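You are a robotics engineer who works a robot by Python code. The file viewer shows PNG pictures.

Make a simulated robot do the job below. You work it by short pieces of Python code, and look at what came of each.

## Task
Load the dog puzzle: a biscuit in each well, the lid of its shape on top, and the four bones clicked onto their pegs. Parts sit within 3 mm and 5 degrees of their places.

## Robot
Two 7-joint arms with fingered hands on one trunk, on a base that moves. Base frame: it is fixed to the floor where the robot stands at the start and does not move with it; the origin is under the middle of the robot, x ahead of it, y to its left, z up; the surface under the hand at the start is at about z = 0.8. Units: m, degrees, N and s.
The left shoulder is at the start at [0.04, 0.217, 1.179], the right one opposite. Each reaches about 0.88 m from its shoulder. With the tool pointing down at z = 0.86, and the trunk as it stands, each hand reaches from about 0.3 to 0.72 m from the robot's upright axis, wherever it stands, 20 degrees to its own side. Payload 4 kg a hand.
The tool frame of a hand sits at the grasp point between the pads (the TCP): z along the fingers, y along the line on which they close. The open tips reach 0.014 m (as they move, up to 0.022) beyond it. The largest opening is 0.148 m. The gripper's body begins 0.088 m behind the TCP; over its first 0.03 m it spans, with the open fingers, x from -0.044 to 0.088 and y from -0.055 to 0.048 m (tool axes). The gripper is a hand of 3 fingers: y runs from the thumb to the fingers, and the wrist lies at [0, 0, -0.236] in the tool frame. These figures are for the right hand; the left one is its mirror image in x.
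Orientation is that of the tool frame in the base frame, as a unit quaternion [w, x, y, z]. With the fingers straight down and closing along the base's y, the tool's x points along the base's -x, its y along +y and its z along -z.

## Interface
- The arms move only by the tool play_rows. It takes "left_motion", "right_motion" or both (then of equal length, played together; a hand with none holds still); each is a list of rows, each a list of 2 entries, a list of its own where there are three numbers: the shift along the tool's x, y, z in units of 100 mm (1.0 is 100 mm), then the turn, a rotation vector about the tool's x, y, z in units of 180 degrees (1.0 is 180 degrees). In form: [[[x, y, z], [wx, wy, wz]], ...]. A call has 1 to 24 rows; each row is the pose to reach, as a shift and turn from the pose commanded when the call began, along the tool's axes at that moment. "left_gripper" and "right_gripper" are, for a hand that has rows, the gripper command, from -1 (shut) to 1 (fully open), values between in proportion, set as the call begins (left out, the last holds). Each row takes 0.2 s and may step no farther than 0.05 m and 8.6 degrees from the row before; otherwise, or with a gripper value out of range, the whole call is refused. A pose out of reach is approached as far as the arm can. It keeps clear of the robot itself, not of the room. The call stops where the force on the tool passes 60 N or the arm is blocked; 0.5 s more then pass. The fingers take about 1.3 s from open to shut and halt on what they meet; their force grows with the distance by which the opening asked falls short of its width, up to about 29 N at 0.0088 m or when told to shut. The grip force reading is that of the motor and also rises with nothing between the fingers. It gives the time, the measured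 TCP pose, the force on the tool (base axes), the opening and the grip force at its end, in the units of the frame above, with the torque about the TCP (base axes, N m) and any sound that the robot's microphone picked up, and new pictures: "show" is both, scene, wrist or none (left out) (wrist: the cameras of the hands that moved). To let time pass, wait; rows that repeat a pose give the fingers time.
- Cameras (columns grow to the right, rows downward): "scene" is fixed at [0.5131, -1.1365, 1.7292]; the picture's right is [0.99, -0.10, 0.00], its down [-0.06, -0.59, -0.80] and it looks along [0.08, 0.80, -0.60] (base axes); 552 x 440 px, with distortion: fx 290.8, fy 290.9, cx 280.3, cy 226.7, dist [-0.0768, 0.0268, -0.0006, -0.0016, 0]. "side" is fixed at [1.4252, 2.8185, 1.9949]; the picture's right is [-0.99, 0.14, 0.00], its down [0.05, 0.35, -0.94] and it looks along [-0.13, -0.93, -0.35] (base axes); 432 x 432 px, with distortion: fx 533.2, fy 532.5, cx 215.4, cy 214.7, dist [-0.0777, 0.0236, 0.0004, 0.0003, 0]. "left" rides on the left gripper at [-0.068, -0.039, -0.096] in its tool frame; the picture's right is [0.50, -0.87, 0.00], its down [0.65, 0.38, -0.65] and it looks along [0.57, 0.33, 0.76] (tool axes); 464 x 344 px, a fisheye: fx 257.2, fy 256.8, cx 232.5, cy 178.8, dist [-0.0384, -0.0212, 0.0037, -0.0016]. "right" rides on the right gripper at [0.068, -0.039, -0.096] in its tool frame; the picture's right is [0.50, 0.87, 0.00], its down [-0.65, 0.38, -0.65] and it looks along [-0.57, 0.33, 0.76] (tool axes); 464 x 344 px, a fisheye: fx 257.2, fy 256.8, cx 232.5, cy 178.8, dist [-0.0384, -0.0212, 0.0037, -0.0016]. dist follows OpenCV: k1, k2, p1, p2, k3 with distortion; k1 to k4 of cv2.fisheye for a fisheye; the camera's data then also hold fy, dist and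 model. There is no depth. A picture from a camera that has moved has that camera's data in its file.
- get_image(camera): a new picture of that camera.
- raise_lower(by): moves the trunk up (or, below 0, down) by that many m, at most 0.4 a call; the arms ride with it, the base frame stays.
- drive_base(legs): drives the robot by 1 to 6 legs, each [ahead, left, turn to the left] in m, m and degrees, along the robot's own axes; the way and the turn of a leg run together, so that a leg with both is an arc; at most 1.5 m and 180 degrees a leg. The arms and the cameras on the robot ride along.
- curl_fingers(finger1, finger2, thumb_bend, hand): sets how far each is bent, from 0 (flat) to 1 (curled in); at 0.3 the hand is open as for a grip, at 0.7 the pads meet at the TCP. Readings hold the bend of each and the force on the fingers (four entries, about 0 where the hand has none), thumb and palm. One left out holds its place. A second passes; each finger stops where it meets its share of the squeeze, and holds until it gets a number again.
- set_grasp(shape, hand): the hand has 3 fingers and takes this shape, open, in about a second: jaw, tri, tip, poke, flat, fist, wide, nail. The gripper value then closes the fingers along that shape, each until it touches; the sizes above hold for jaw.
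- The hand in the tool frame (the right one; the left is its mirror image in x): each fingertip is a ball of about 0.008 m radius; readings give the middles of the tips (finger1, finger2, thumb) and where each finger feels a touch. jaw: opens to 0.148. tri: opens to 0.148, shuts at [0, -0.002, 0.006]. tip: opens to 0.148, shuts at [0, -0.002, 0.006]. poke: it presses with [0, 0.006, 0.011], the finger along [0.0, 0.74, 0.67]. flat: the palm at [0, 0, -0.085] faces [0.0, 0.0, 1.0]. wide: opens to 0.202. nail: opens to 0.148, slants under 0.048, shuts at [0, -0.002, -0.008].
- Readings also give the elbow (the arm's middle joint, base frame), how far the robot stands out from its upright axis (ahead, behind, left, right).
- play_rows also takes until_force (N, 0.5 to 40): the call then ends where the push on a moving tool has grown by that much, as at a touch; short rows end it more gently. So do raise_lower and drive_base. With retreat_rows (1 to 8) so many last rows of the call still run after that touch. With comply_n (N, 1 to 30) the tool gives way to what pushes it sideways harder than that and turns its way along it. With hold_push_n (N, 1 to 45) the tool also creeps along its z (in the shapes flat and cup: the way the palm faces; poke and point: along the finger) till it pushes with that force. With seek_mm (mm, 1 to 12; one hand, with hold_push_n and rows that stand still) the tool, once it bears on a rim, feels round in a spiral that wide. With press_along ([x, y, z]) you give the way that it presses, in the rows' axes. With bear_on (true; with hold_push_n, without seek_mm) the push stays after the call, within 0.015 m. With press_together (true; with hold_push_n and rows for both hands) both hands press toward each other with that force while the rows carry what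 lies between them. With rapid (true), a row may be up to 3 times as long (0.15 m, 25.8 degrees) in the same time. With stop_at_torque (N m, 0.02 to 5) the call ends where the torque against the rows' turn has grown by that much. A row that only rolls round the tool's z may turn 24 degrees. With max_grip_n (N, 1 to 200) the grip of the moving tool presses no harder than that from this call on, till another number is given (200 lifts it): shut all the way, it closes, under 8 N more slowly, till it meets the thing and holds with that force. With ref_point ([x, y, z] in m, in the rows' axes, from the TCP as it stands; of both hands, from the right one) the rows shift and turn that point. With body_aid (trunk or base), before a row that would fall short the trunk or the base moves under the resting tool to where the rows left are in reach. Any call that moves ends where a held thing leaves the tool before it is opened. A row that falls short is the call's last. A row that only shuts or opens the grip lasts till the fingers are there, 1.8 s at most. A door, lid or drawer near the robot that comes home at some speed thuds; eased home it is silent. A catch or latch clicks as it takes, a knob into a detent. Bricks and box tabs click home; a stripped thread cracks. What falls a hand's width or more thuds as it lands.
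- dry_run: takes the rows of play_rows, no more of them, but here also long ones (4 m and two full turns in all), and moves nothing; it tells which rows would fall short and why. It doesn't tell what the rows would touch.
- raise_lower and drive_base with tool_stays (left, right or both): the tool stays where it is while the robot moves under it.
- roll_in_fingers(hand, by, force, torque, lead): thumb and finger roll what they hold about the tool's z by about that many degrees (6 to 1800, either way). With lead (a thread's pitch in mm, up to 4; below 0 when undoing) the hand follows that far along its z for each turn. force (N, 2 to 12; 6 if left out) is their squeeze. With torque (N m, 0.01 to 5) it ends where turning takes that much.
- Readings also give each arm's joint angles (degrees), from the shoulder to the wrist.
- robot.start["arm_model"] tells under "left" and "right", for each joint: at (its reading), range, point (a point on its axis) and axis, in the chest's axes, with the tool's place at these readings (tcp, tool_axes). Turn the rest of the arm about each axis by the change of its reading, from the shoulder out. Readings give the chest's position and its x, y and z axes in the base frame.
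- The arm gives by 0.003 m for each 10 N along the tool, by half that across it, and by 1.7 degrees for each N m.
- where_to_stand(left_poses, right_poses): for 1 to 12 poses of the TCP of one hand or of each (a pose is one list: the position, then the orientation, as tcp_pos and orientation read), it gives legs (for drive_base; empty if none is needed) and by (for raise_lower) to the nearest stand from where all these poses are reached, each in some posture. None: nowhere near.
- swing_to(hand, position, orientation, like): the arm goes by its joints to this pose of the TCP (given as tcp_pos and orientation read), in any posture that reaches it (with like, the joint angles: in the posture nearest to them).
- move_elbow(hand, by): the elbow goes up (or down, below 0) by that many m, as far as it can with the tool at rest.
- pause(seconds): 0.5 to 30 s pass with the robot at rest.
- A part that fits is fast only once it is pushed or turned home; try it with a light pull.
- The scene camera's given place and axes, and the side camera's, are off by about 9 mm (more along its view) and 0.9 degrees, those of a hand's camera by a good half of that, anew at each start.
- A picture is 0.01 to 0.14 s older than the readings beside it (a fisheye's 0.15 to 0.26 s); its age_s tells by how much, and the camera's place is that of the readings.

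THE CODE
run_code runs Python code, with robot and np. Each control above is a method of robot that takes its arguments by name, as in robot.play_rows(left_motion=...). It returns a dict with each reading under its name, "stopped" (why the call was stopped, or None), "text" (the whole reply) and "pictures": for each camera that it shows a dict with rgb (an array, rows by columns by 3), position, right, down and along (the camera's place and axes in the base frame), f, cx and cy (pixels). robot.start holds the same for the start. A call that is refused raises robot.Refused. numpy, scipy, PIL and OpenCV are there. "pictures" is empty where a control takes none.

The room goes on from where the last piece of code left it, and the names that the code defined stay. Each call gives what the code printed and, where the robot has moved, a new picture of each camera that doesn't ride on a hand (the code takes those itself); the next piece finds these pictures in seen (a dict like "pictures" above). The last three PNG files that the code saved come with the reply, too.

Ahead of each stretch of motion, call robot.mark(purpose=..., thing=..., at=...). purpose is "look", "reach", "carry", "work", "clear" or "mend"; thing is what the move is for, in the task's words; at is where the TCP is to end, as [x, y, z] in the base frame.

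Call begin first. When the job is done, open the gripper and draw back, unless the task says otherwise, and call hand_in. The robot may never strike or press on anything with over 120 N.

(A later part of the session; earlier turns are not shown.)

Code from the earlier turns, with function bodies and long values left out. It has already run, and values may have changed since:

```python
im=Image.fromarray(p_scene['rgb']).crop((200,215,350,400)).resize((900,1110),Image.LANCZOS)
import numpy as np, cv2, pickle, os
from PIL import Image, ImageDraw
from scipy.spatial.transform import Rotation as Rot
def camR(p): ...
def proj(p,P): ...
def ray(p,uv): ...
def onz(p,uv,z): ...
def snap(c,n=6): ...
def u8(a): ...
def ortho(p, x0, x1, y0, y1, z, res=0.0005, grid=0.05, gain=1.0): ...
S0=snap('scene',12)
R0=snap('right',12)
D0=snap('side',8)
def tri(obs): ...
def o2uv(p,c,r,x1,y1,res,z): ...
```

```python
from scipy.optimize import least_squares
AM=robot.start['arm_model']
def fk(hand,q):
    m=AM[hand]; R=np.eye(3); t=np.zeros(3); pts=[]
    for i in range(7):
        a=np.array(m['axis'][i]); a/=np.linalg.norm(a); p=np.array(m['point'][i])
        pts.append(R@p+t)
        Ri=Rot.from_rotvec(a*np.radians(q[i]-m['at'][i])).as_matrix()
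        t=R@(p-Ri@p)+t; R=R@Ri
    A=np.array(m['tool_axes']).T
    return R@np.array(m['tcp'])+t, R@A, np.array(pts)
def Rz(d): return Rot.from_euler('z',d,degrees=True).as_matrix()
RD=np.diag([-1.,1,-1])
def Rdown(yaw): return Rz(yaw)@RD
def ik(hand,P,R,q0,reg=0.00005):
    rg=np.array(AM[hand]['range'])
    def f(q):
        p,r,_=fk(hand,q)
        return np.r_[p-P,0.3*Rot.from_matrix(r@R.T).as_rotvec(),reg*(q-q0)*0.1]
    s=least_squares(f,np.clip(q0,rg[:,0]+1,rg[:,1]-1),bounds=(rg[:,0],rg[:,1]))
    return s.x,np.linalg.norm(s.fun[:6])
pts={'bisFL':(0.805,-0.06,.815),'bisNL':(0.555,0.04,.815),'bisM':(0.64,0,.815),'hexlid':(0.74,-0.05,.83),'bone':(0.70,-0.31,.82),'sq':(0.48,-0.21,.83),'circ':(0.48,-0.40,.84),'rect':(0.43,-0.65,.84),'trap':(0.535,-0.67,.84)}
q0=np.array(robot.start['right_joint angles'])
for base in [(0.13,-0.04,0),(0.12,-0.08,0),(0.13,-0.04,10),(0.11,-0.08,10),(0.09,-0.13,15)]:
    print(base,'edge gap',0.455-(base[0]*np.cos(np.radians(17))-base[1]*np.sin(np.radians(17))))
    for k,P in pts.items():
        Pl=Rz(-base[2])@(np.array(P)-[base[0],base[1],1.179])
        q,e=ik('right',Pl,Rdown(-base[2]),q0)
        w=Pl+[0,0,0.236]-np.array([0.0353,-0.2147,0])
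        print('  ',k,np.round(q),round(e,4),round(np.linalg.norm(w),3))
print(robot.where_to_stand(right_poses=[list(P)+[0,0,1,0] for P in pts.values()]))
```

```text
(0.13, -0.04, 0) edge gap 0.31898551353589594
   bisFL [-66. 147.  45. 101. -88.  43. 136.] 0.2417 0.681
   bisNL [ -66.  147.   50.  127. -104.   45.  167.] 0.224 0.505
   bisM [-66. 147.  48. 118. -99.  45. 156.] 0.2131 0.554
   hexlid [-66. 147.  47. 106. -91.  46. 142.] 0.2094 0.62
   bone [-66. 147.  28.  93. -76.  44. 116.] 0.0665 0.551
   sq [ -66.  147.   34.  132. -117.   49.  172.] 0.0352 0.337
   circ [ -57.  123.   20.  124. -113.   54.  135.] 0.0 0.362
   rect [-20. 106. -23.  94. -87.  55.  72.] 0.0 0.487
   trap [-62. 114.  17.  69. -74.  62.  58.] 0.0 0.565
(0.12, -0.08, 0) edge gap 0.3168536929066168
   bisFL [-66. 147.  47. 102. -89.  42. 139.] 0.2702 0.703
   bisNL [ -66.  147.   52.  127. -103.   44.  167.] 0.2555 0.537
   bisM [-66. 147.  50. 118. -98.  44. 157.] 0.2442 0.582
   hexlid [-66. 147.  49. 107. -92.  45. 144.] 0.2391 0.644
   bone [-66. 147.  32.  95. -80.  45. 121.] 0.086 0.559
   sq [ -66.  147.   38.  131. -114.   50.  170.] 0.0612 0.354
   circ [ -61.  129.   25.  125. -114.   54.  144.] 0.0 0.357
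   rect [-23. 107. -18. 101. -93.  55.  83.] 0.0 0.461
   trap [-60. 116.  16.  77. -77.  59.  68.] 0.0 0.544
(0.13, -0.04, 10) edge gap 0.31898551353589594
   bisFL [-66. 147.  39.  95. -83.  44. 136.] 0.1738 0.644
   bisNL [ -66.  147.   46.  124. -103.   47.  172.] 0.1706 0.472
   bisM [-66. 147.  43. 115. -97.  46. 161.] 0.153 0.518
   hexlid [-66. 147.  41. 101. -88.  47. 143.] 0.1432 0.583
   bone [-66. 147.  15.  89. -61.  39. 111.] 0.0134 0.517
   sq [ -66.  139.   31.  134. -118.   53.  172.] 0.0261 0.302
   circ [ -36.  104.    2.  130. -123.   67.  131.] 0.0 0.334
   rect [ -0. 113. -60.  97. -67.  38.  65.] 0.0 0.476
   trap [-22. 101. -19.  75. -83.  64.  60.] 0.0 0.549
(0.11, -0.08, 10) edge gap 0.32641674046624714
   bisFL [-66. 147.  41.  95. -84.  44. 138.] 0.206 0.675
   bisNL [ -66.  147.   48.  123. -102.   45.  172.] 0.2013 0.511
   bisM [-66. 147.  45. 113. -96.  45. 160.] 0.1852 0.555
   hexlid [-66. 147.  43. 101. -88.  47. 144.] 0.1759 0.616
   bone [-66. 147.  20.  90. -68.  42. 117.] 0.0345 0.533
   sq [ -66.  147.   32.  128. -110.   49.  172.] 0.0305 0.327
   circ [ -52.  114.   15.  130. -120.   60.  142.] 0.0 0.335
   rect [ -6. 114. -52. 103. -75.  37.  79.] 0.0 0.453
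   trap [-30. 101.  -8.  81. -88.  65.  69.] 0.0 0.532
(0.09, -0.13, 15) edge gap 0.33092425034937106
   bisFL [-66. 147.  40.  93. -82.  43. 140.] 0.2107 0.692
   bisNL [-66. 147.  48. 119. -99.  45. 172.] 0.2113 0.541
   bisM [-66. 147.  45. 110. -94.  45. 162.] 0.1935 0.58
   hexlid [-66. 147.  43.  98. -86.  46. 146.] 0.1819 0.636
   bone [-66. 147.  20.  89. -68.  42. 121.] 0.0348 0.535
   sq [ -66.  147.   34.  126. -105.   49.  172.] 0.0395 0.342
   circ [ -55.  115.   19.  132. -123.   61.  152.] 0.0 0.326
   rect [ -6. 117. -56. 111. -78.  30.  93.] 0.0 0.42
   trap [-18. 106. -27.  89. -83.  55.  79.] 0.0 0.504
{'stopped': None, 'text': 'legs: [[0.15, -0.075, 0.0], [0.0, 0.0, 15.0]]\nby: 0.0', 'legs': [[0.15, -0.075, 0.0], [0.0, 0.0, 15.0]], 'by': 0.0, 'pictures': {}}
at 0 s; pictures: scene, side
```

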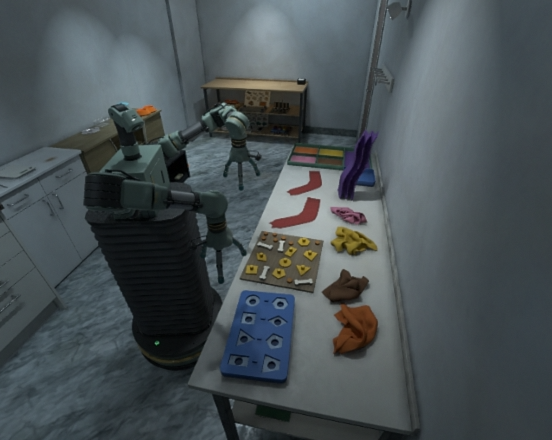

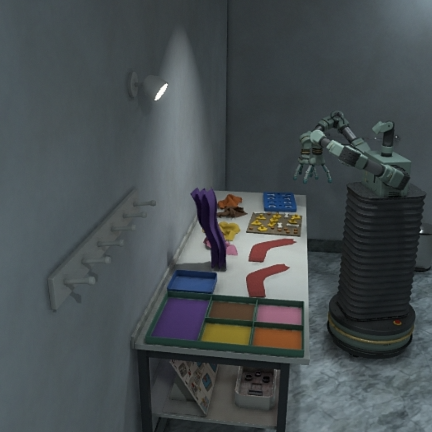

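```python
rng=np.random.default_rng(0)
def sols(hand,Pl,R,n=14):
    rg=np.array(AM[hand]['range']); out=[]
    for i in range(n):
        q,e=ik(hand,Pl,R,rng.uniform(rg[:,0],rg[:,1]),reg=1e-6)
        if e<0.001:
            out.append(q)
    return out
base=(0.13,-0.04,12)
for k in ['bisFL','bisNL','rect','circ']:
    Pl=Rz(-base[2])@(np.array(pts[k])-[base[0],base[1],1.179])
    print(k,Pl.round(3))
    for q in sols('right',Pl,Rdown(-base[2]),20):
        print('   ',np.round(q),fk('right',q)[2][3].round(2))
```

```text
bisFL [ 0.656 -0.16  -0.364]
    [ 66.   0. -23.  31. 163. 116.  75.] [ 0.38 -0.2  -0.12]
    [  89.  -12.  147.   31. -121.  -76.  -62.] [ 0.4  -0.15 -0.03]
    [  87.  -15.  134.   31. -107.  -79.  -64.] [ 0.39 -0.14 -0.04]
    [  70.    6.  -53.   31. -164.  108.   86.] [ 0.39 -0.23 -0.11]
    [ 80. -18.  97.  31.  59.  91.  62.] [ 0.39 -0.13 -0.07]
    [  67.    2.  -30.   31.   66. -115.  -27.] [ 0.38 -0.21 -0.12]
    [ 76.   8. -81.  31. 107. -98. -26.] [ 0.39 -0.24 -0.08]
    [ 82. -18. 107.  31. -77. -88. -65.] [ 0.39 -0.13 -0.06]
    [  67.    2.  -32.   31.   68. -114.  -27.] [ 0.38 -0.21 -0.12]
    [  66.    0.  -24.   31.   60. -116.  -28.] [ 0.38 -0.2  -0.12]
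    [  86.    5. -129.   31.  -79.   81.   99.] [ 0.4  -0.23 -0.04]
    [ 65.  -6.   4.  31. 134. 118.  66.] [ 0.38 -0.18 -0.13]
bisNL [ 0.432 -0.01  -0.364]
    [  49.    9.  -59.  100.  113. -151.   55.] [ 0.32 -0.25 -0.22]
    [  60.   14.  -73.  100. -164.  128.  135.] [ 0.35 -0.27 -0.17]
    [  65.   15.  -81.  100. -153.  118.  144.] [ 0.36 -0.28 -0.15]
    [  88.   12. -112.  100. -119.   80.  168.] [ 0.4  -0.27 -0.02]
    [ 47.   8. -56. 100. 159. 158. 101.] [ 0.32 -0.24 -0.23]
rect [ 0.167 -0.659 -0.339]
    [ 89.  34. 110.  97.  69.  84. -54.] [ 0.32 -0.44 -0.01]
    [  77.  111. -104.   97. -110.   75.   66.] [-0.07 -0.57  0.02]
    [ 70.  30. 100.  97.  70. 113. -63.] [ 0.32 -0.42 -0.11]
    [  92.  113. -111.   97.  111.  -85.  -68.] [-0.08 -0.56 -0.01]
    [-45. 128. -57.  97.  33.  30. -13.] [ 0.19 -0.52  0.14]
    [ 65.  29.  97.  97.  69. 121. -66.] [ 0.31 -0.42 -0.13]
    [ -56.  133.  -59.   97. -110.  -40.  171.] [ 0.23 -0.5   0.12]
    [  79.  111. -105.   97. -110.   76.   66.] [-0.07 -0.57  0.01]
    [ 124.   47.  121.   97. -109.  -40.  171.] [ 0.23 -0.5   0.12]
    [ -32.  123.  -57.   97. -164.  -24. -154.] [ 0.14 -0.53  0.15]
    [ -30.   51.   57.   97.  115. -145.  -48.] [-0.06 -0.51 -0.19]
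    [ -24.   48.   58.   97.  120. -157.  -42.] [-0.04 -0.51 -0.21]
    [ 96.  36. 112.  97. -71. -75. 171.] [ 0.31 -0.45  0.02]
    [ 76.  31. 103.  97.  70. 103. -60.] [ 0.32 -0.43 -0.07]
circ [ 0.268 -0.425 -0.339]
    [ 95.  -4. 119. 131.  84.  77. -49.] [ 0.4  -0.21  0.02]
    [ 65. -12.  90. 131.  66. 128. -60.] [ 0.37 -0.17 -0.15]
    [  76.   91. -100.  131. -131.   85.  120.] [ 0.06 -0.58 -0.01]
    [-27. 107. -11. 131.  91. -60. -13.] [ 0.11 -0.57  0.08]
    [-40.  86.  18. 131. 100. -91. -10.] [ 0.05 -0.58 -0.03]
    [  70.   91.  -95.  131. -131.   85.  120.] [ 0.06 -0.58 -0.01]
    [ -23.   75.   10.  131. -143.  108.  105.] [ 0.03 -0.57 -0.09]
    [-11.  94. -17. 131.  97. -79. -11.] [ 0.07 -0.58  0.01]
    [105.   2. 129. 131. -59. -59. 164.] [ 0.39 -0.25  0.08]
    [   8.   92.  -34.  131. -130.   82.  122.] [ 0.06 -0.58  0.  ]
    [ -23.   76.   10.  131.  106. -108.   -6.] [ 0.03 -0.57 -0.09]
    [124.  23. 147. 131. 114.  21. -60.] [ 0.32 -0.37  0.17]
    [-34. 119. -14. 131.  84. -43. -12.] [ 0.15 -0.54  0.12]
    [ -23.  101.  -10.  131. -124.   69.  130.] [ 0.09 -0.57  0.05]
at 0 s; pictures: none, as the robot has not moved
```

```python
robot.mark(purpose='reach',thing='biscuit',at=[0.616,-0.30,1.033])
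r=robot.drive_base(legs=[[0.117,-0.064,18]])
print(r['text'])
LAST=r
R1=snap('right',10)
Image.fromarray(u8(R1['rgb']*1.2)).resize((1392,1032),Image.BICUBIC).save('a.png')
print({k:v for k,v in R1.items() if k!='rgb'})
```

```text
time_s: 2.2
left_tcp_pos: [0.5495, 0.1076, 1.1381]
left_orientation: [0.0, -0.155, 0.988, 0.001]
left_ft_force: [0.2, -0.7, 0.1]
left_moment: [0.0, 0.0, 0.02]
left_width: 0.1482
left_gripper_force: 0.1
left_shape: jaw
left_bend: [0.3, 0.3, 0.3]
left_finger forces: [0.1, 0.0, 0.1, 0.0, 0.0, 0.0]
left_fingertips: [[-0.071, 0.0407, 0.006], [0.0707, 0.0411, 0.0054], [-0.0001, -0.0815, 0.0052]]
left_joint angles: [115.8, 14.7, -90.0, 91.9, -104.4, 117.5, -51.1]
left_elbow: [0.3869, 0.3325, 1.3355]
right_tcp_pos: [0.6139, -0.3028, 1.0341]
right_orientation: [-0.001, -0.156, 0.988, 0.001]
right_ft_force: [-0.9, 0.0, 0.1]
right_moment: [-0.01, -0.01, -0.01]
right_width: 0.1479
right_gripper_force: 0.2
right_shape: jaw
right_bend: [0.3, 0.3, 0.3]
right_finger forces: [0.0, 0.0, 0.0, 0.0, 0.0, 0.0]
right_fingertips: [[0.0704, 0.0413, 0.0058], [-0.0704, 0.0405, 0.0063], [0.0007, -0.0816, 0.0068]]
right_joint angles: [-20.9, 128.0, 10.9, 116.3, -82.9, 74.9, 99.5]
right_elbow: [0.4201, -0.4749, 1.3831]
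trunk travel left (down, up): [-0.35, 0.156]
robot x, y, heading: [0.1219, -0.0469, 17.7]
stands out: [0.546, 0.276, 0.336, 0.583]
chest position: [0.1295, -0.0446, 1.1793]
chest axes: [[0.9517, 0.307, -0.0033], [-0.307, 0.9517, 0.0014], [0.0036, -0.0003, 1.0]]
{'position': array([ 0.562 , -0.3612,  1.1306]), 'right': array([-0.7415,  0.6709,  0.0017]), 'down': array([0.5079, 0.5596, 0.6548]), 'along': array([ 0.4384,  0.4864, -0.7558]), 'f': 257.2, 'cx': 232.5, 'cy': 178.8, 'fy': 256.8, 'dist': array([-0.0384, -0.0212,  0.0037, -0.0016]), 'model': 'fisheye', 'age_s': 0.19}
at 2 s; pictures: scene, side, a.png
```

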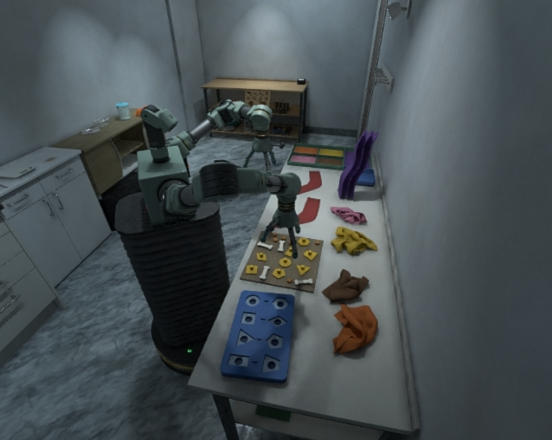

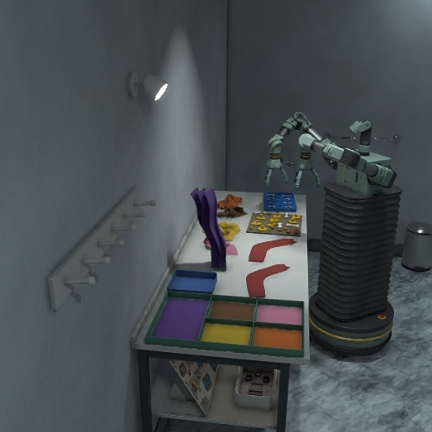

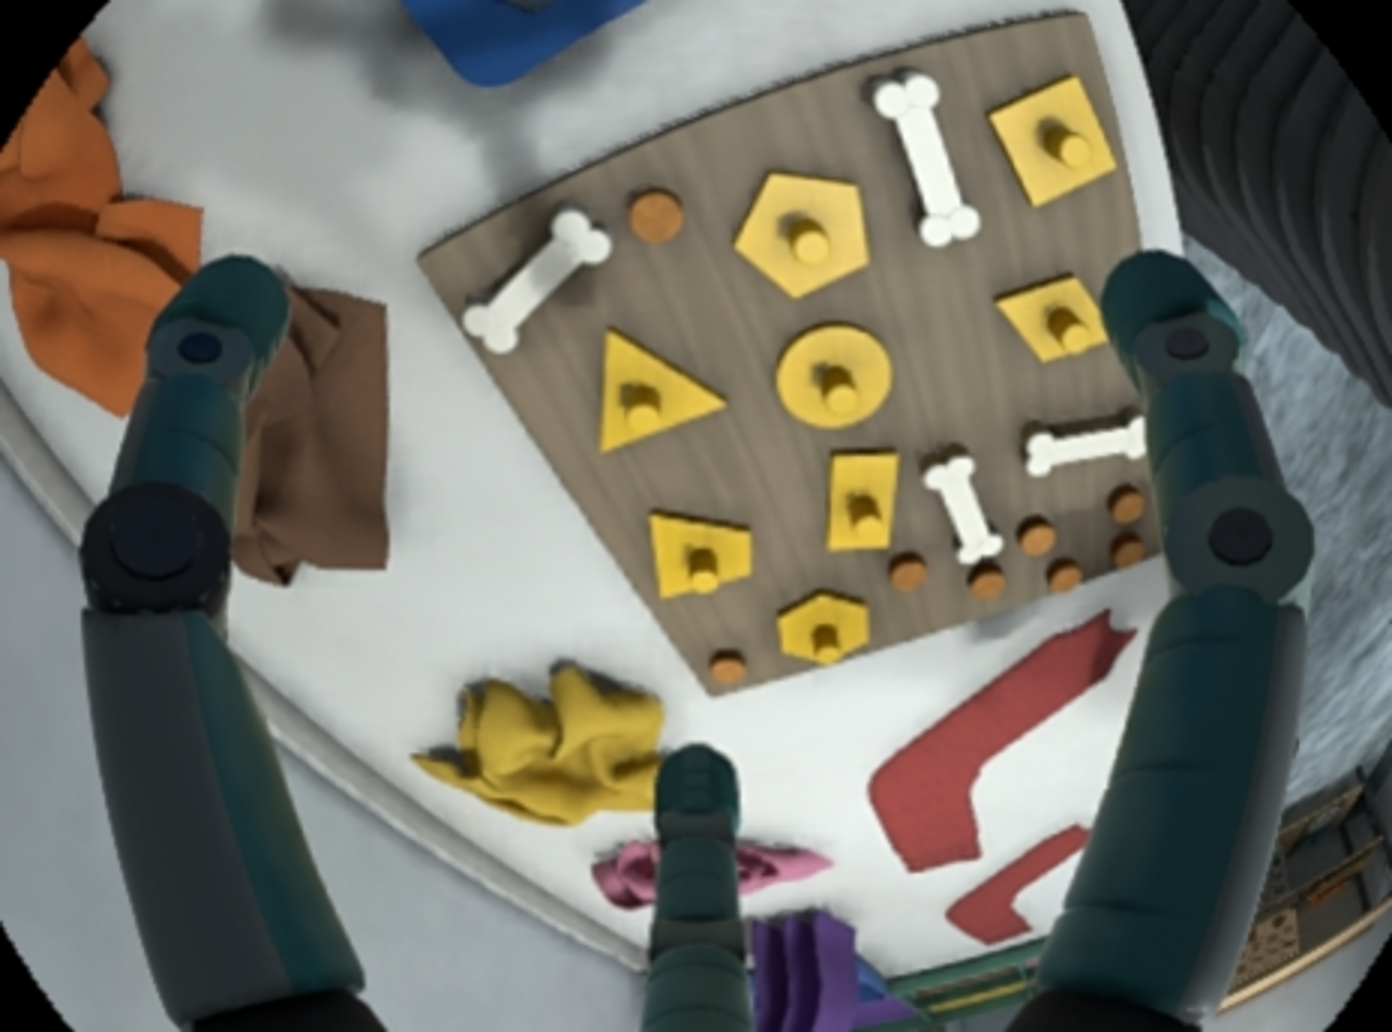

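```python
def qR(q): return Rot.from_quat([q[1],q[2],q[3],q[0]]).as_matrix()
def Rq(R):
    q=Rot.from_matrix(R).as_quat(); return [float(q[3]),float(q[0]),float(q[1]),float(q[2])]
ortho(R1,0.42,0.86,-0.40,0.10,0.822,res=0.0004,gain=1.1).save('a.png')
ortho(R0,0.42,0.86,-0.40,0.10,0.822,res=0.0004,gain=1.1).save('b.png')
def relrow(P0,R0_,P,R):
    return [list(map(float,R0_.T@(np.array(P)-P0)/0.1)),list(map(float,Rot.from_matrix(R0_.T@R).as_rotvec()/np.pi))]
P0=np.array(LAST['right_tcp_pos']); Rr=qR(LAST['right_orientation'])
rows=[relrow(P0,Rr,P,Rdown(y)) for P,y in [((0.635,-0.303,0.9),20),((0.635,-0.303,0.82),20),((0.6,-0.2,0.9),40),((0.6,-0.1,0.9),60),((0.56,0.04,0.85),60),((0.8,-0.06,0.85),60)]]
print(robot.dry_run(right_motion=rows)['text'])
```

```text
right hand would fall short: row 5, 6 (row 5: joint 1, 2 at its end (1 is at the shoulder); short by 0.142 m and 0.0 degrees; another posture of the arm reaches the last pose; with body_aid the robot looks for a place from which the rows are in reach)
right fingertips at the last pose, as now bent (base frame): [[0.729, -0.101, 0.845], [0.8, 0.022, 0.845], [0.871, -0.101, 0.845]]
at 2 s; pictures: scene, side, a.png, b.png
```

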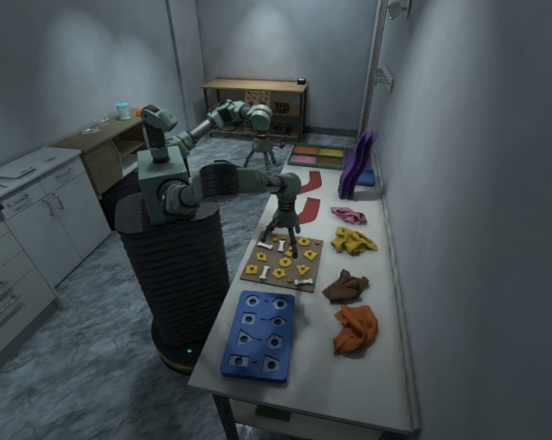

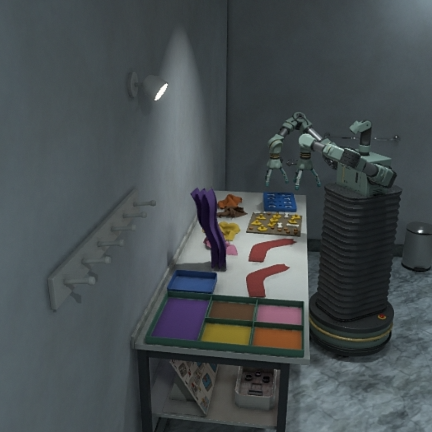

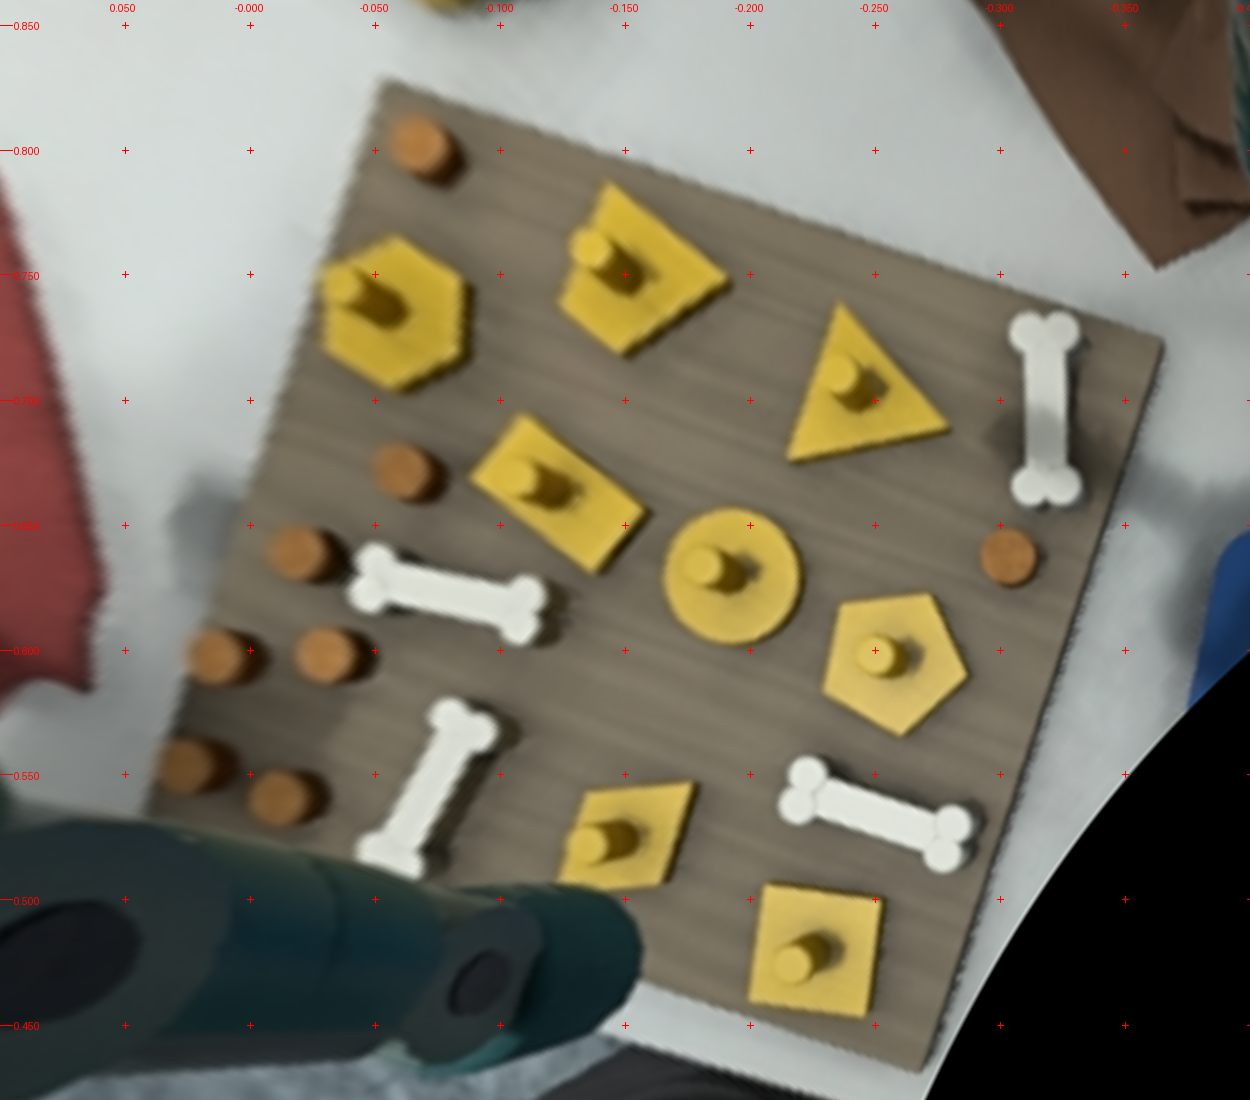

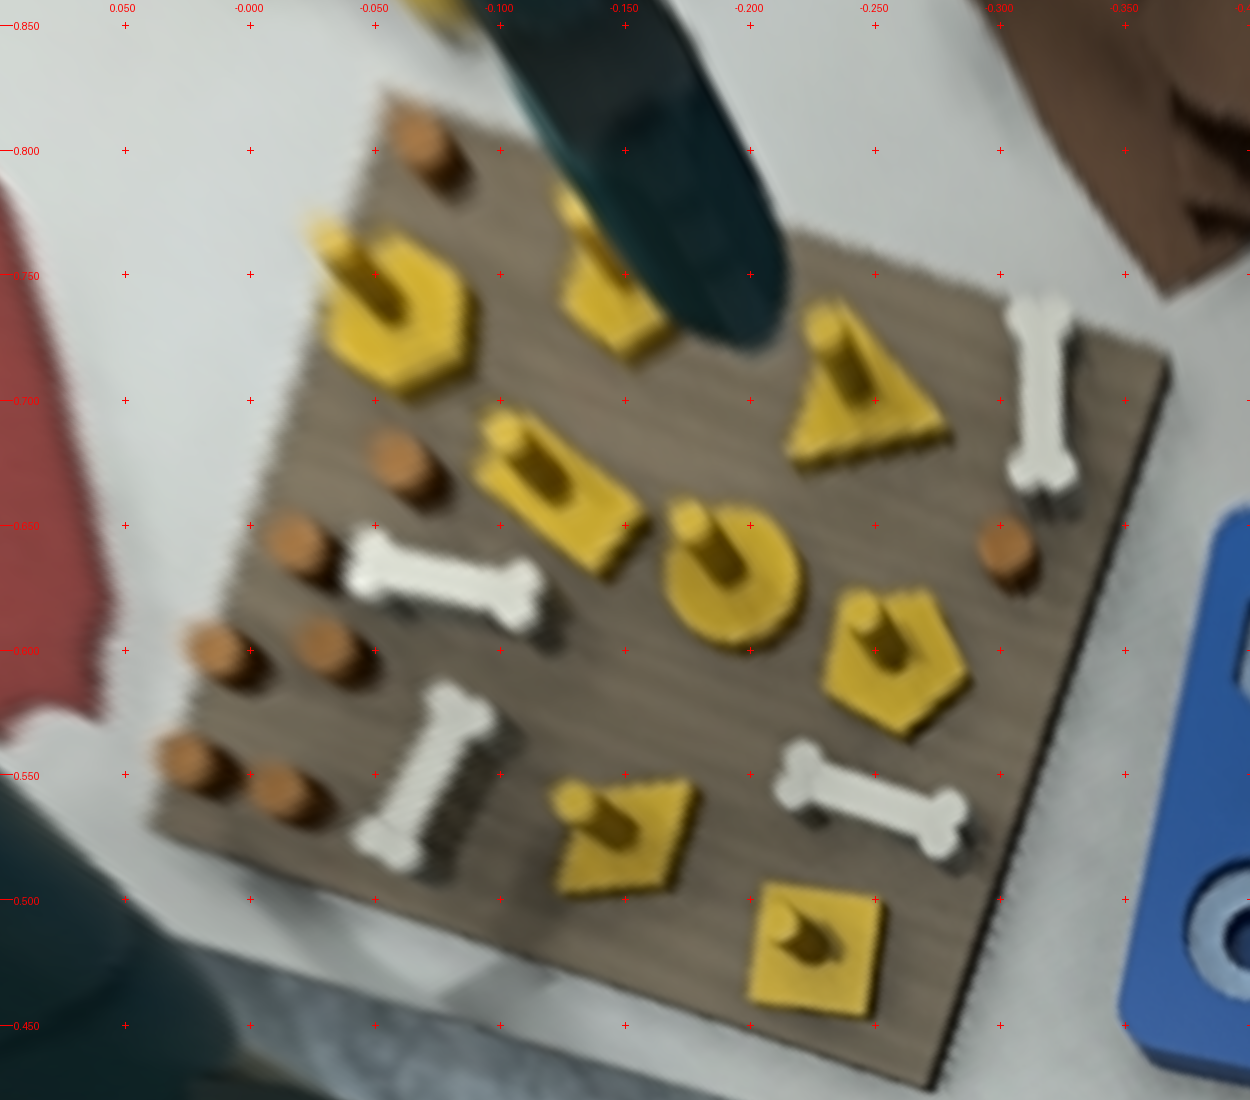

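```python
from scipy.ndimage import map_coordinates, gaussian_filter
MP=np.array([0.068,-0.039,-0.096])
# nominal camera axes in the tool frame
def _nom():
    Rs=[];Ps=[]
    for p,r in [(R0,robot.start),(R1,LAST)]:
        Rt=qR(r['right_orientation']); Rs.append(Rt.T@camR(p)); Ps.append(Rt.T@(p['position']-np.array(r['right_tcp_pos'])))
    return Rs,Ps
Rs,Ps=_nom(); print(np.round(Rs,4),np.round(Ps,4))
a=np.array([-0.068,0.0393,0.0]); 
al=np.array([-0.5673,0.3275,0.7556]); al/=np.linalg.norm(al); rt=np.array([0.5,0.866025,0]); rt-=al*(al@rt); rt/=np.linalg.norm(rt)
MR=np.stack([rt,np.cross(al,rt),al],1); print(MR.round(4))
print(LAST['right_orientation'],Rq(camR(R1)@MR.T))
Image.fromarray(u8(R1['rgb']*1.0)).crop((140,15,330,150)).resize((1520,1080),Image.NEAREST).save('a.png')
```

```text
[[[ 0.4994 -0.6537 -0.5685]
  [ 0.8663  0.378   0.3265]
  [ 0.0014 -0.6556  0.7551]]

 [[ 0.4987 -0.6546 -0.5682]
  [ 0.8668  0.3774  0.326 ]
  [ 0.0011 -0.6551  0.7556]]] [[ 0.0674 -0.039  -0.0963]
 [ 0.0675 -0.0393 -0.0965]]
[[ 0.5    -0.6544 -0.5673]
 [ 0.866   0.3778  0.3275]
 [ 0.     -0.655   0.7556]]
[-0.001, -0.156, 0.988, 0.001] [-0.0006541795149037637, -0.1552337415834551, 0.9878773805713418, 0.0005817891953097604]
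at 2 s; pictures: a.png
```

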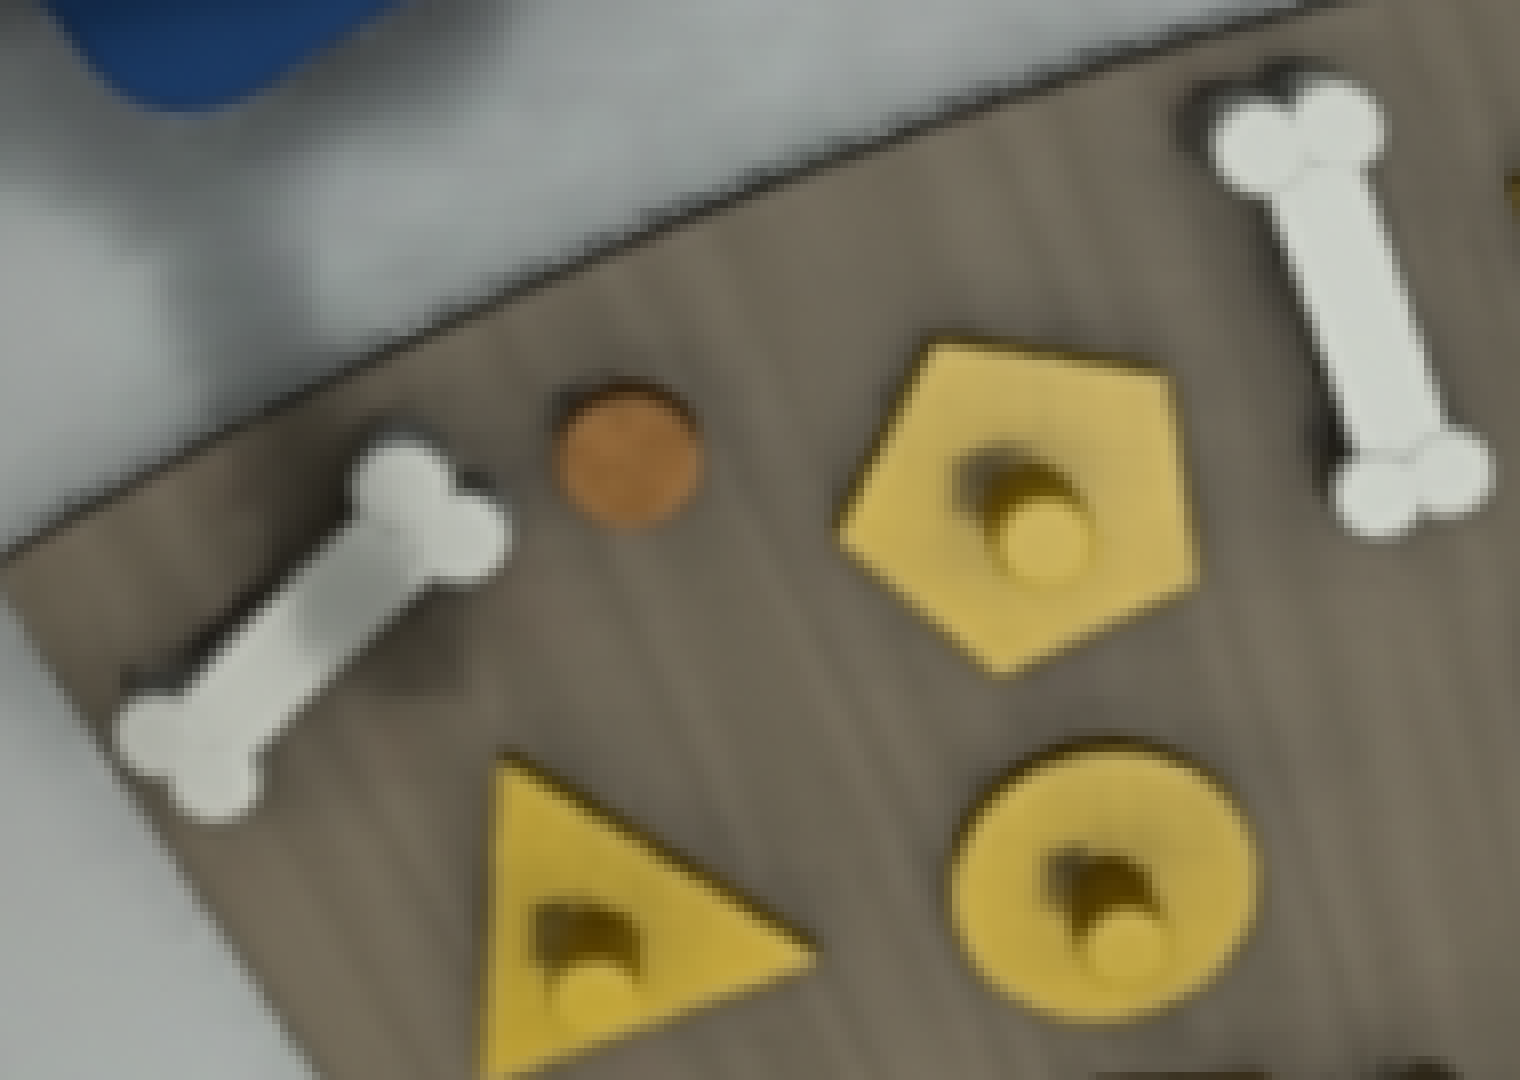

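```python
MP=np.array([0.0675,-0.039,-0.0964])
G={}; PRI={}   # parameters and priors (mean, sigma)
def setp(k,v,s): G[k]=float(v); PRI[k]=(float(v),float(s))
for i in range(3): setp('m%d'%i,0,0.004); setp('m%d'%(i+3),0,np.radians(0.5))
VIEWS=[]; OBJ={}; MEAS={}
def addview(p,sp=0.0004,sr=0.1,name=''):
    v=dict(p=p,id=len(VIEWS),name=name); v['R']=camR(p)@MR.T; v['P']=p['position']-v['R']@MP
    for i in range(3): setp('v%d_%d'%(v['id'],i),0,sp); setp('v%d_%d'%(v['id'],i+3),0,np.radians(sr))
    VIEWS.append(v); return v
def rv(w):
    t=np.sqrt(w@w)
    K=np.array([[0,-w[2],w[1]],[w[2],0,-w[0]],[-w[1],w[0],0]])
    if t<1e-9: return np.eye(3)+K
    return np.eye(3)+np.sin(t)/t*K+(1-np.cos(t))/t**2*K@K
def toolpose(v,g=None):
    g=g or G; d=np.array([g['v%d_%d'%(v['id'],i)] for i in range(6)])
    return v['P']+d[:3], rv(d[3:])@v['R']
def campose(v,g=None):
    g=g or G; P,R=toolpose(v,g); m=np.array([g['m%d'%i] for i in range(6)])
    return P+R@(MP+m[:3]), R@rv(m[3:])@MR
def cam(v):
    C,R=campose(v); p=dict(v['p']); p.update(position=C,right=R[:,0],down=R[:,1],along=R[:,2]); return p
def rot2(t): c,s=np.cos(t),np.sin(t); return np.array([[c,-s],[s,c]])
NS={'hex':6,'squ':4,'tri':3,'pen':5}
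SYM={'cir':0,'hex':60,'squ':90,'tri':120,'pen':72,'dia':180,'rec':180,'tra':360,'bone':180}
def poly(shape,g,off=0.0):
    if shape in NS:
        n=NS[shape]; a=np.arange(n)*2*np.pi/n; V=g[shape+'_r']*np.stack([np.cos(a),np.sin(a)],1)
    elif shape=='dia': a,b=g['dia_a'],g['dia_b']; V=np.array([[a,0],[0,b],[-a,0],[0,-b]])
    elif shape=='rec': a,b=g['rec_a'],g['rec_b']; V=np.array([[a,-b],[a,b],[-a,b],[-a,-b]])
    elif shape=='tra': h,a,b=g['tra_h'],g['tra_a'],g['tra_b']; V=np.array([[h,-b],[h,b],[-h,a],[-h,-a]])
    E=np.roll(V,-1,0)-V; N=np.stack([E[:,1],-E[:,0]],1); N/=np.linalg.norm(N,axis=1)[:,None]
    if off:
        Np=np.roll(N,1,0); V=V+off*(N+Np)/(1+(N*Np).sum(1))[:,None]
    return V
class Rec(dict):
    def __init__(s,g): s.g=g; s.used=set()
    def __getitem__(s,k): s.used.add(k); return s.g[k]
    def __bool__(s): return True
# a primitive: (kind, data, z, tag); kind seg: (A,B) CCW; arc: (C,r,a0,a1)
def outline(shape,g,off,z,tag):
    if shape=='cir': return [('arc',(np.zeros(2),g['cir_r']+off,0,2*np.pi),z,tag)]
    V=poly(shape,g,off); return [('seg',(V[i],V[(i+1)%len(V)]),z,tag) for i in range(len(V))]
def prims(o,g):
    t=o['type']
    if t=='lid':
        k=np.array([g['tra_k'],0]) if o['shape']=='tra' else np.zeros(2)
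        return outline(o['shape'],g,0,0,'lid')+[('arc',(k,g['knob_r'],0,2*np.pi),g['knob_h'],'knob')]
    if t=='bis': return [('arc',(np.zeros(2),g['bis_r'],0,2*np.pi),0,'bis')]
    if t=='bone':
        a,b,r,w=g['bone_a'],g['bone_b'],g['bone_r'],g['bone_w']; L=a-r-0.001
        P=[('seg',(np.array([-L,-w]),np.array([L,-w])),0,'bone'),('seg',(np.array([L,w]),np.array([-L,w])),0,'bone')]
        for sx,sy in [(1,1),(-1,1),(-1,-1),(1,-1)]:
            a0,a1=np.radians([-20,140])
            if sx<0: a0,a1=np.pi-a1,np.pi-a0
            if sy<0: a0,a1=-a1,-a0
            P.append(('arc',(np.array([sx*a,sy*b]),r,a0,a1),0,'bone'))
        return P
    if t=='rec':
        k=np.array([g['tra_k'],0]) if o['shape']=='tra' else np.zeros(2)
        off=g['clr_'+o['shape']]
        return outline(o['shape'],g,off,0,'rim')+outline(o['shape'],g,off,-g['rec_d'],'floor')+[('arc',(k,g['well_r'],0,2*np.pi),-g['rec_d'],'well')]
    if t=='peg':
        a,b=g['peg_a'],g['peg_b']; V=np.array([[a,-b],[a,b],[-a,b],[-a,-b]])
        return [('seg',(V[i],V[(i+1)%4]),g['peg_h'],'peg') for i in range(4)]
def objpose(o,g,v=None):
    n=o['name']; P=np.array([g[n+'.x'],g[n+'.y'],g[o['zk']]]); th=g[n+'.t']; c,s=np.cos(th),np.sin(th)
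    R=np.array([[c,-s,0],[s,c,0],[0,0,1]])
    if o.get('tilt'): R=rv(np.array([g[n+'.rx'],g[n+'.ry'],0]))@R
    if o.get('inhand'):
        Pt,Rt=toolpose(v,g); Rt=Rt@RD   # frame of the hand with z up
        return Pt+Rt@P, Rt@R
    return P,R
def addobj(name,type,x,y,t=0,zk=None,shape=None,s=0.02,z=None,sz=0.005,tilt=0,**kw):
    o=dict(name=name,type=type,shape=shape,zk=zk or name+'.z',tilt=tilt,**kw); OBJ[name]=o
    setp(name+'.x',x,s); setp(name+'.y',y,s); setp(name+'.t',np.radians(t),0.3 if (type!='bis' and shape!='cir') else 1e-3)
    if not zk: setp(name+'.z',z,sz)
    if tilt: setp(name+'.rx',0,np.radians(tilt)); setp(name+'.ry',0,np.radians(tilt))
    return o
def samples(pr,step):
    kind,d,z,tag=pr
    if kind=='seg':
        A,B=d; L=np.linalg.norm(B-A); m=min(2.0*step,L*0.3); n=max(int((L-2*m)/step),1)
        s=np.linspace(m,L-m,n+1)/L; Q=A+(B-A)*s[:,None]; e=(B-A)/L; N=np.tile([e[1],-e[0]],(len(Q),1))
    else:
        C,r,a0,a1=d; n=max(int(r*(a1-a0)/step),6); a=np.linspace(a0,a1,n,endpoint=False)+(a1-a0)/n/2
        N=np.stack([np.cos(a),np.sin(a)],1); Q=C+r*N
    return np.c_[Q,np.full(len(Q),z)],np.c_[N,np.zeros(len(Q))]
def colour_ok(tag,c):
    r,g_,b=c.T+1e-3
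    if tag in('lid','knob'): return (r>1.45*b)&(g_>0.72*r)&(g_<1.05*r)&(r>45)
    if tag=='bis': return (r>1.7*b)&(g_<0.8*r)&(r>35)
    if tag=='bone': return (r>0.85*b)&(b>0.8*r)&(r>70)
    if tag in('rim','floor','well'): return (r>0.5*b)&(b>1.03*r)&(b>g_*1.02)&(r>25)
    return np.ones(len(r),bool)
def isfinger(c):
    r,g_,b=c.T+1e-3
    return (g_>1.35*r)&(b<1.35*g_)&(g_>12)
def measure(v,o,win=3.0):
    p=cam(v); img=v['p']['rgb']; 
    if 'Y' not in v: v['Y']=img@np.array([0.45,0.5,0.05]); v['Rr']=img@np.array([0.8,0.3,-0.1])
    Po,Ro=objpose(o,G,v); Cl=Ro.T@(p['position']-Po); step=max(np.linalg.norm(Cl)/257*1.3,0.0006)
    out=[]; ts=np.arange(-win-2.5,win+2.51,0.25)
    for ip,pr in enumerate(prims(o,G)):
        tag=pr[3]; Q,N=samples(pr,step); D=Cl-Q; facing=(D*N).sum(1)/np.linalg.norm(D,axis=1)
        ok=np.ones(len(Q),bool)
        if tag=='rim': ok&=facing>0.02
        if tag=='floor': ok&=facing<-0.02
        if tag=='knob': ok&=facing>0.12
        if tag=='peg': ok&=facing>0.15
        if tag=='lid':
            k=np.array([G['tra_k'],0]) if o['shape']=='tra' else np.zeros(2)
            for h in np.linspace(0,G['knob_h']+0.002,8):
                X=Q+D*((h-Q[:,2])/D[:,2])[:,None]; ok&=np.linalg.norm(X[:,:2]-k,axis=1)>G['knob_r']+0.003
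        if tag=='well' and o['shape']!='cir':
            X=Q+D*((0-Q[:,2])/D[:,2])[:,None]; V=poly(o['shape'],G,G['clr_'+o['shape']]-2.0*step); E=np.roll(V,-1,0)-V
            ok&=((X[:,None,0]-V[:,0])*E[:,1]-(X[:,None,1]-V[:,1])*E[:,0]<0).all(1)
        T=np.cross([0,0,1],N); W=Q@Ro.T+Po
        uv=proj(p,W); ut=proj(p,W+1e-4*T@Ro.T)-uv; un=proj(p,W+1e-4*N@Ro.T)-uv
        ut/=np.linalg.norm(ut,axis=1)[:,None]+1e-12; n=np.stack([ut[:,1],-ut[:,0]],1); sc=(n*un).sum(1); n*=np.sign(sc)[:,None]; sc=np.abs(sc)/1e-4
        if tag=='well': n=-n
        ok&=(uv[:,0]>5)&(uv[:,0]<458)&(uv[:,1]>4)&(uv[:,1]<339)&(np.hypot(uv[:,0]-232.5,uv[:,1]-178.8)<240)
        if not ok.any(): continue
        uv,n,sc,ut=uv[ok],n[ok],sc[ok],ut[ok]
        S=uv[:,None]+ts[None,:,None]*n[:,None]; ch=v['Rr'] if tag in('bis','rim','floor','well') else v['Y']
        pf=sum(map_coordinates(ch,[(S+e*ut[:,None])[...,1],(S+e*ut[:,None])[...,0]],order=1) for e in(-0.6,0,0.6))/3
        from scipy.ndimage import gaussian_filter1d
        gr=-gaussian_filter1d(pf,2.0,axis=1,order=1,mode='nearest')*4
        w=np.where(np.abs(ts)<=win,np.exp(-0.5*(ts/(1.2*win))**2),0); j=np.argmax(gr*w,1); I=np.arange(len(j))
        for _ in range(4):
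            j=np.clip(j+np.where(gr[I,j+1]>gr[I,j],1,np.where(gr[I,j-1]>gr[I,j],-1,0)),2,len(ts)-3)
        a,b,c=gr[I,j-1],gr[I,j],gr[I,j+1]; t=ts[j]+0.25*np.clip(0.5*(a-c)/np.minimum(a-2*b+c,-1e-9),-1,1)
        m=uv+t[:,None]*n
        col=lambda X:np.stack([map_coordinates(img[...,k],[X[:,1],X[:,0]],order=1) for k in range(3)],1)
        ci,co=col(m-2.0*n),col(m+2.5*n)
        good=(b>(2.0 if tag=='peg' else 4.0))&(np.abs(t)<win)&colour_ok(tag,ci)&~isfinger(co)&~isfinger(ci)
        if 'mask' in v: good&=~v['mask'][np.clip(np.round(m[:,1]).astype(int),0,343),np.clip(np.round(m[:,0]).astype(int),0,463)]
        if good.sum()<2: continue
        m=m[good]; q=dict(v['p']); q.update(right=np.array([1.,0,0]),down=np.array([0,1.,0]),along=np.array([0,0,1.]))
        out.append(dict(ip=ip,uv=m,V=ray(q,m),sc=sc[good],tag=tag))
    if out: MEAS[(v['id'],o['name'])]=out
    else: MEAS.pop((v['id'],o['name']),None)
    return sum(len(x['uv']) for x in out)
def resid(key,g):
    v=VIEWS[key[0]]; o=OBJ[key[1]]; C,R=campose(v,g); Po,Ro=objpose(o,g,v); Cl=Ro.T@(C-Po); Rl=Ro.T@R; PR=prims(o,g); out=[]
    for m in MEAS[key]:
        kind,d,z,tag=PR[m['ip']]; V=m['V']@Rl.T; X=Cl[:2]+V[:,:2]*((z-Cl[2])/V[:,2])[:,None]
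        if kind=='seg':
            e=d[1]-d[0]; e=e/np.sqrt(e@e); r=(X-d[0])@np.array([e[1],-e[0]])
        else: r=np.linalg.norm(X-d[0],axis=1)-d[1]
        out.append(r*m['sc']-g['eb']*(-1 if tag=='well' else 1))
    return np.concatenate(out)
setp('eb',0,0.15)
def solve(keys=None,free=None,it=4,sig=0.6,verbose=True):
    keys=list(MEAS) if keys is None else [k for k in keys if k in MEAS]
    dep={}
    for k in keys:
        rc=Rec(G); resid(k,rc); dep[k]=[u for u in sorted(rc.used) if free is None or free(u)]
    names=sorted(set(u for k in keys for u in dep[k])); ix={u:i for i,u in enumerate(names)}
    for _ in range(it):
        H=np.diag([1/PRI[u][1]**2 for u in names]); b=np.array([(PRI[u][0]-G[u])/PRI[u][1]**2 for u in names]); al=[]
        for k in keys:
            r=resid(k,G); al.append(r)
            if not dep[k]: continue
            J=np.empty((len(r),len(dep[k])))
            for j,u in enumerate(dep[k]):
                x=G[u]; G[u]=x+1e-6; J[:,j]=(resid(k,G)-r)/1e-6; G[u]=x
            s=max(0.3,1.5*np.median(np.abs(r))); w=1/(1+(r/(1.5*s))**2)/sig**2; ii=[ix[u] for u in dep[k]]
            H[np.ix_(ii,ii)]+=J.T@(J*w[:,None]); b[ii]-=J.T@(w*r)
        sc=1/np.sqrt(np.diag(H)); Hs=H*sc*sc[:,None]; d=np.linalg.solve(Hs,b*sc)*sc
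        for u in names: G[u]+=d[ix[u]]
    global SD; SD=dict(zip(names,np.sqrt(np.diag(np.linalg.inv(Hs)))*sc))
    al=np.concatenate(al)
    if verbose: print('n',len(al),'median|r|',np.median(np.abs(al)).round(3),'>1px',(np.abs(al)>1).mean().round(3))
def show(v,names=None,box=None,k=3,gain=1.2,fn='a.png',dots=True):
    p=cam(v); box=box or (0,0,464,344)
    im=Image.fromarray(u8(v['p']['rgb']*gain)).crop(box).resize(((box[2]-box[0])*k,(box[3]-box[1])*k),Image.BICUBIC); d=ImageDraw.Draw(im)
    f=lambda uv:(uv-np.array(box[:2])+0.5)*k-0.5
    for n in (names if names is not None else [kk[1] for kk in MEAS if kk[0]==v['id']]):
        o=OBJ[n]; Po,Ro=objpose(o,G,v)
        for pr in prims(o,G):
            if pr[0]=='seg': Q=np.c_[np.linspace(pr[1][0],pr[1][1],8),np.full(8,pr[2])]
            else: Q,_=samples(pr,0.0007)
            uv=f(proj(p,Q@Ro.T+Po))
            if np.abs(uv).max()<2e4: d.line([tuple(x) for x in uv],fill=(255,0,0))
        if dots:
            for m in MEAS.get((v['id'],n),[]):
                for x in f(m['uv']): d.rectangle([x[0]-.5,x[1]-.5,x[0]+.5,x[1]+.5],fill=(0,255,0))
    if fn: im.save(fn)
    return im
def pp(*pre):
    for u in G:
        if any(u.startswith(x) for x in pre):
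            ang=u.endswith(('.t','.rx','.ry')) or u in('m3','m4','m5') or (u[0]=='v' and u[-2:] in('_3','_4','_5')); f=57.296 if ang else (1 if u=='eb' else 1000)
            print('%s=%.2f(%.2f)'%(u,G[u]*f,SD.get(u,0)*f),end='  ')
    print()
for k,x in dict(cir_r=.0273,hex_r=.031,squ_r=.033,tri_r=.038,pen_r=.030,dia_a=.035,dia_b=.0235,rec_a=.031,rec_b=.0165,tra_h=.023,tra_a=.031,tra_b=.0165,tra_k=0,knob_r=.008,knob_h=.022,bis_r=.011,bone_a=.031,bone_b=.0067,bone_r=.008,bone_w=.008,rec_d=.005,well_r=.013,peg_a=.008,peg_b=.002,peg_h=.008).items(): setp(k,x,0.004)
for s in SYM:
    if s!='bone': setp('clr_'+s,0.001,0.002)
setp('z_lid',0.822,0.01); setp('z_bis',0.825,0.01); setp('z_bone',0.831,0.01); setp('z_board',0.842,0.01)
o2=lambda c,r:np.array([0.86-r*0.0004,0.10-c*0.0004])
def ang(a,b): d=o2(*b)-o2(*a); return np.degrees(np.arctan2(d[1],d[0]))
for s,c,tip in [('cir',(733,576),(733,500)),('hex',(394,313),(394,235)),('squ',(816,950),(884,899)),('tri',(858,397),(839,301)),('pen',(893,660),(969,676)),('dia',(626,837),(695,783)),('rec',(559,493),(620,542)),('tra',(637,277),(588,327))]:
    addobj('L'+s,'lid',*o2(*c),ang(c,tip),'z_lid',s)
v0=addview(R0,0.002,0.3,'start'); v1=addview(R1,name='after drive'); c1=cam(v1)
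def re_z(c,z): return onz(c1,proj(c1,np.r_[o2(*c),0.822]),z)[:2]
for i,c in enumerate([(1008,557),(402,471),(297,552),(326,655),(215,657),(278,797),(185,766),(420,145)]): addobj('B%d'%i,'bis',*re_z(c,0.825),0,'z_bis')
for i,(a_,b_) in enumerate([((1045,332),(1046,486)),((803,790),(948,839)),((372,578),(523,609)),((464,724),(390,862))]):
    A,B=re_z(a_,0.831),re_z(b_,0.831); addobj('N%d'%i,'bone',*(A+B)/2,np.degrees(np.arctan2(*(B-A)[::-1])),'z_bone')
TRAY=[n for n in OBJ]
for win in(4,3,2):
    for v in (v0,v1):
        for n in TRAY: measure(v,OBJ[n],win)
    solve()
pp('m','z_','knob','bis','bone','cir','hex','squ','tri','pen','dia','rec','tra','eb')
show(v1,TRAY,(130,10,400,240),5); show(v0,TRAY,(150,115,380,290),6,fn='b.png')
```

```text
n 2106 median|r| 0.089 >1px 0.008
n 2030 median|r| 0.087 >1px 0.007
n 2031 median|r| 0.088 >1px 0.006
m0=-1.33(3.06)  m3=-0.01(0.16)  m1=1.49(3.23)  m4=0.32(0.16)  m2=0.96(3.39)  m5=-0.01(0.36)  eb=0.13(0.05)  cir_r=26.04(0.25)  hex_r=30.01(0.36)  squ_r=32.77(0.31)  tri_r=37.61(0.40)  pen_r=29.89(0.28)  dia_a=34.95(0.57)  dia_b=23.11(0.35)  rec_a=30.13(0.37)  rec_b=16.18(0.20)  tra_h=25.03(0.28)  tra_a=30.09(0.57)  tra_b=14.67(0.48)  tra_k=0.16(0.56)  knob_r=6.36(0.24)  knob_h=18.86(0.42)  bis_r=9.91(0.15)  bone_a=29.44(0.29)  bone_b=5.74(0.23)  bone_r=7.26(0.22)  bone_w=7.73(0.12)  rec_d=5.00(0.00)  z_lid=824.63(3.71)  z_bis=828.40(3.71)  z_bone=830.89(3.68)  z_board=842.00(0.00)
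at 2 s; pictures: a.png, b.png
```

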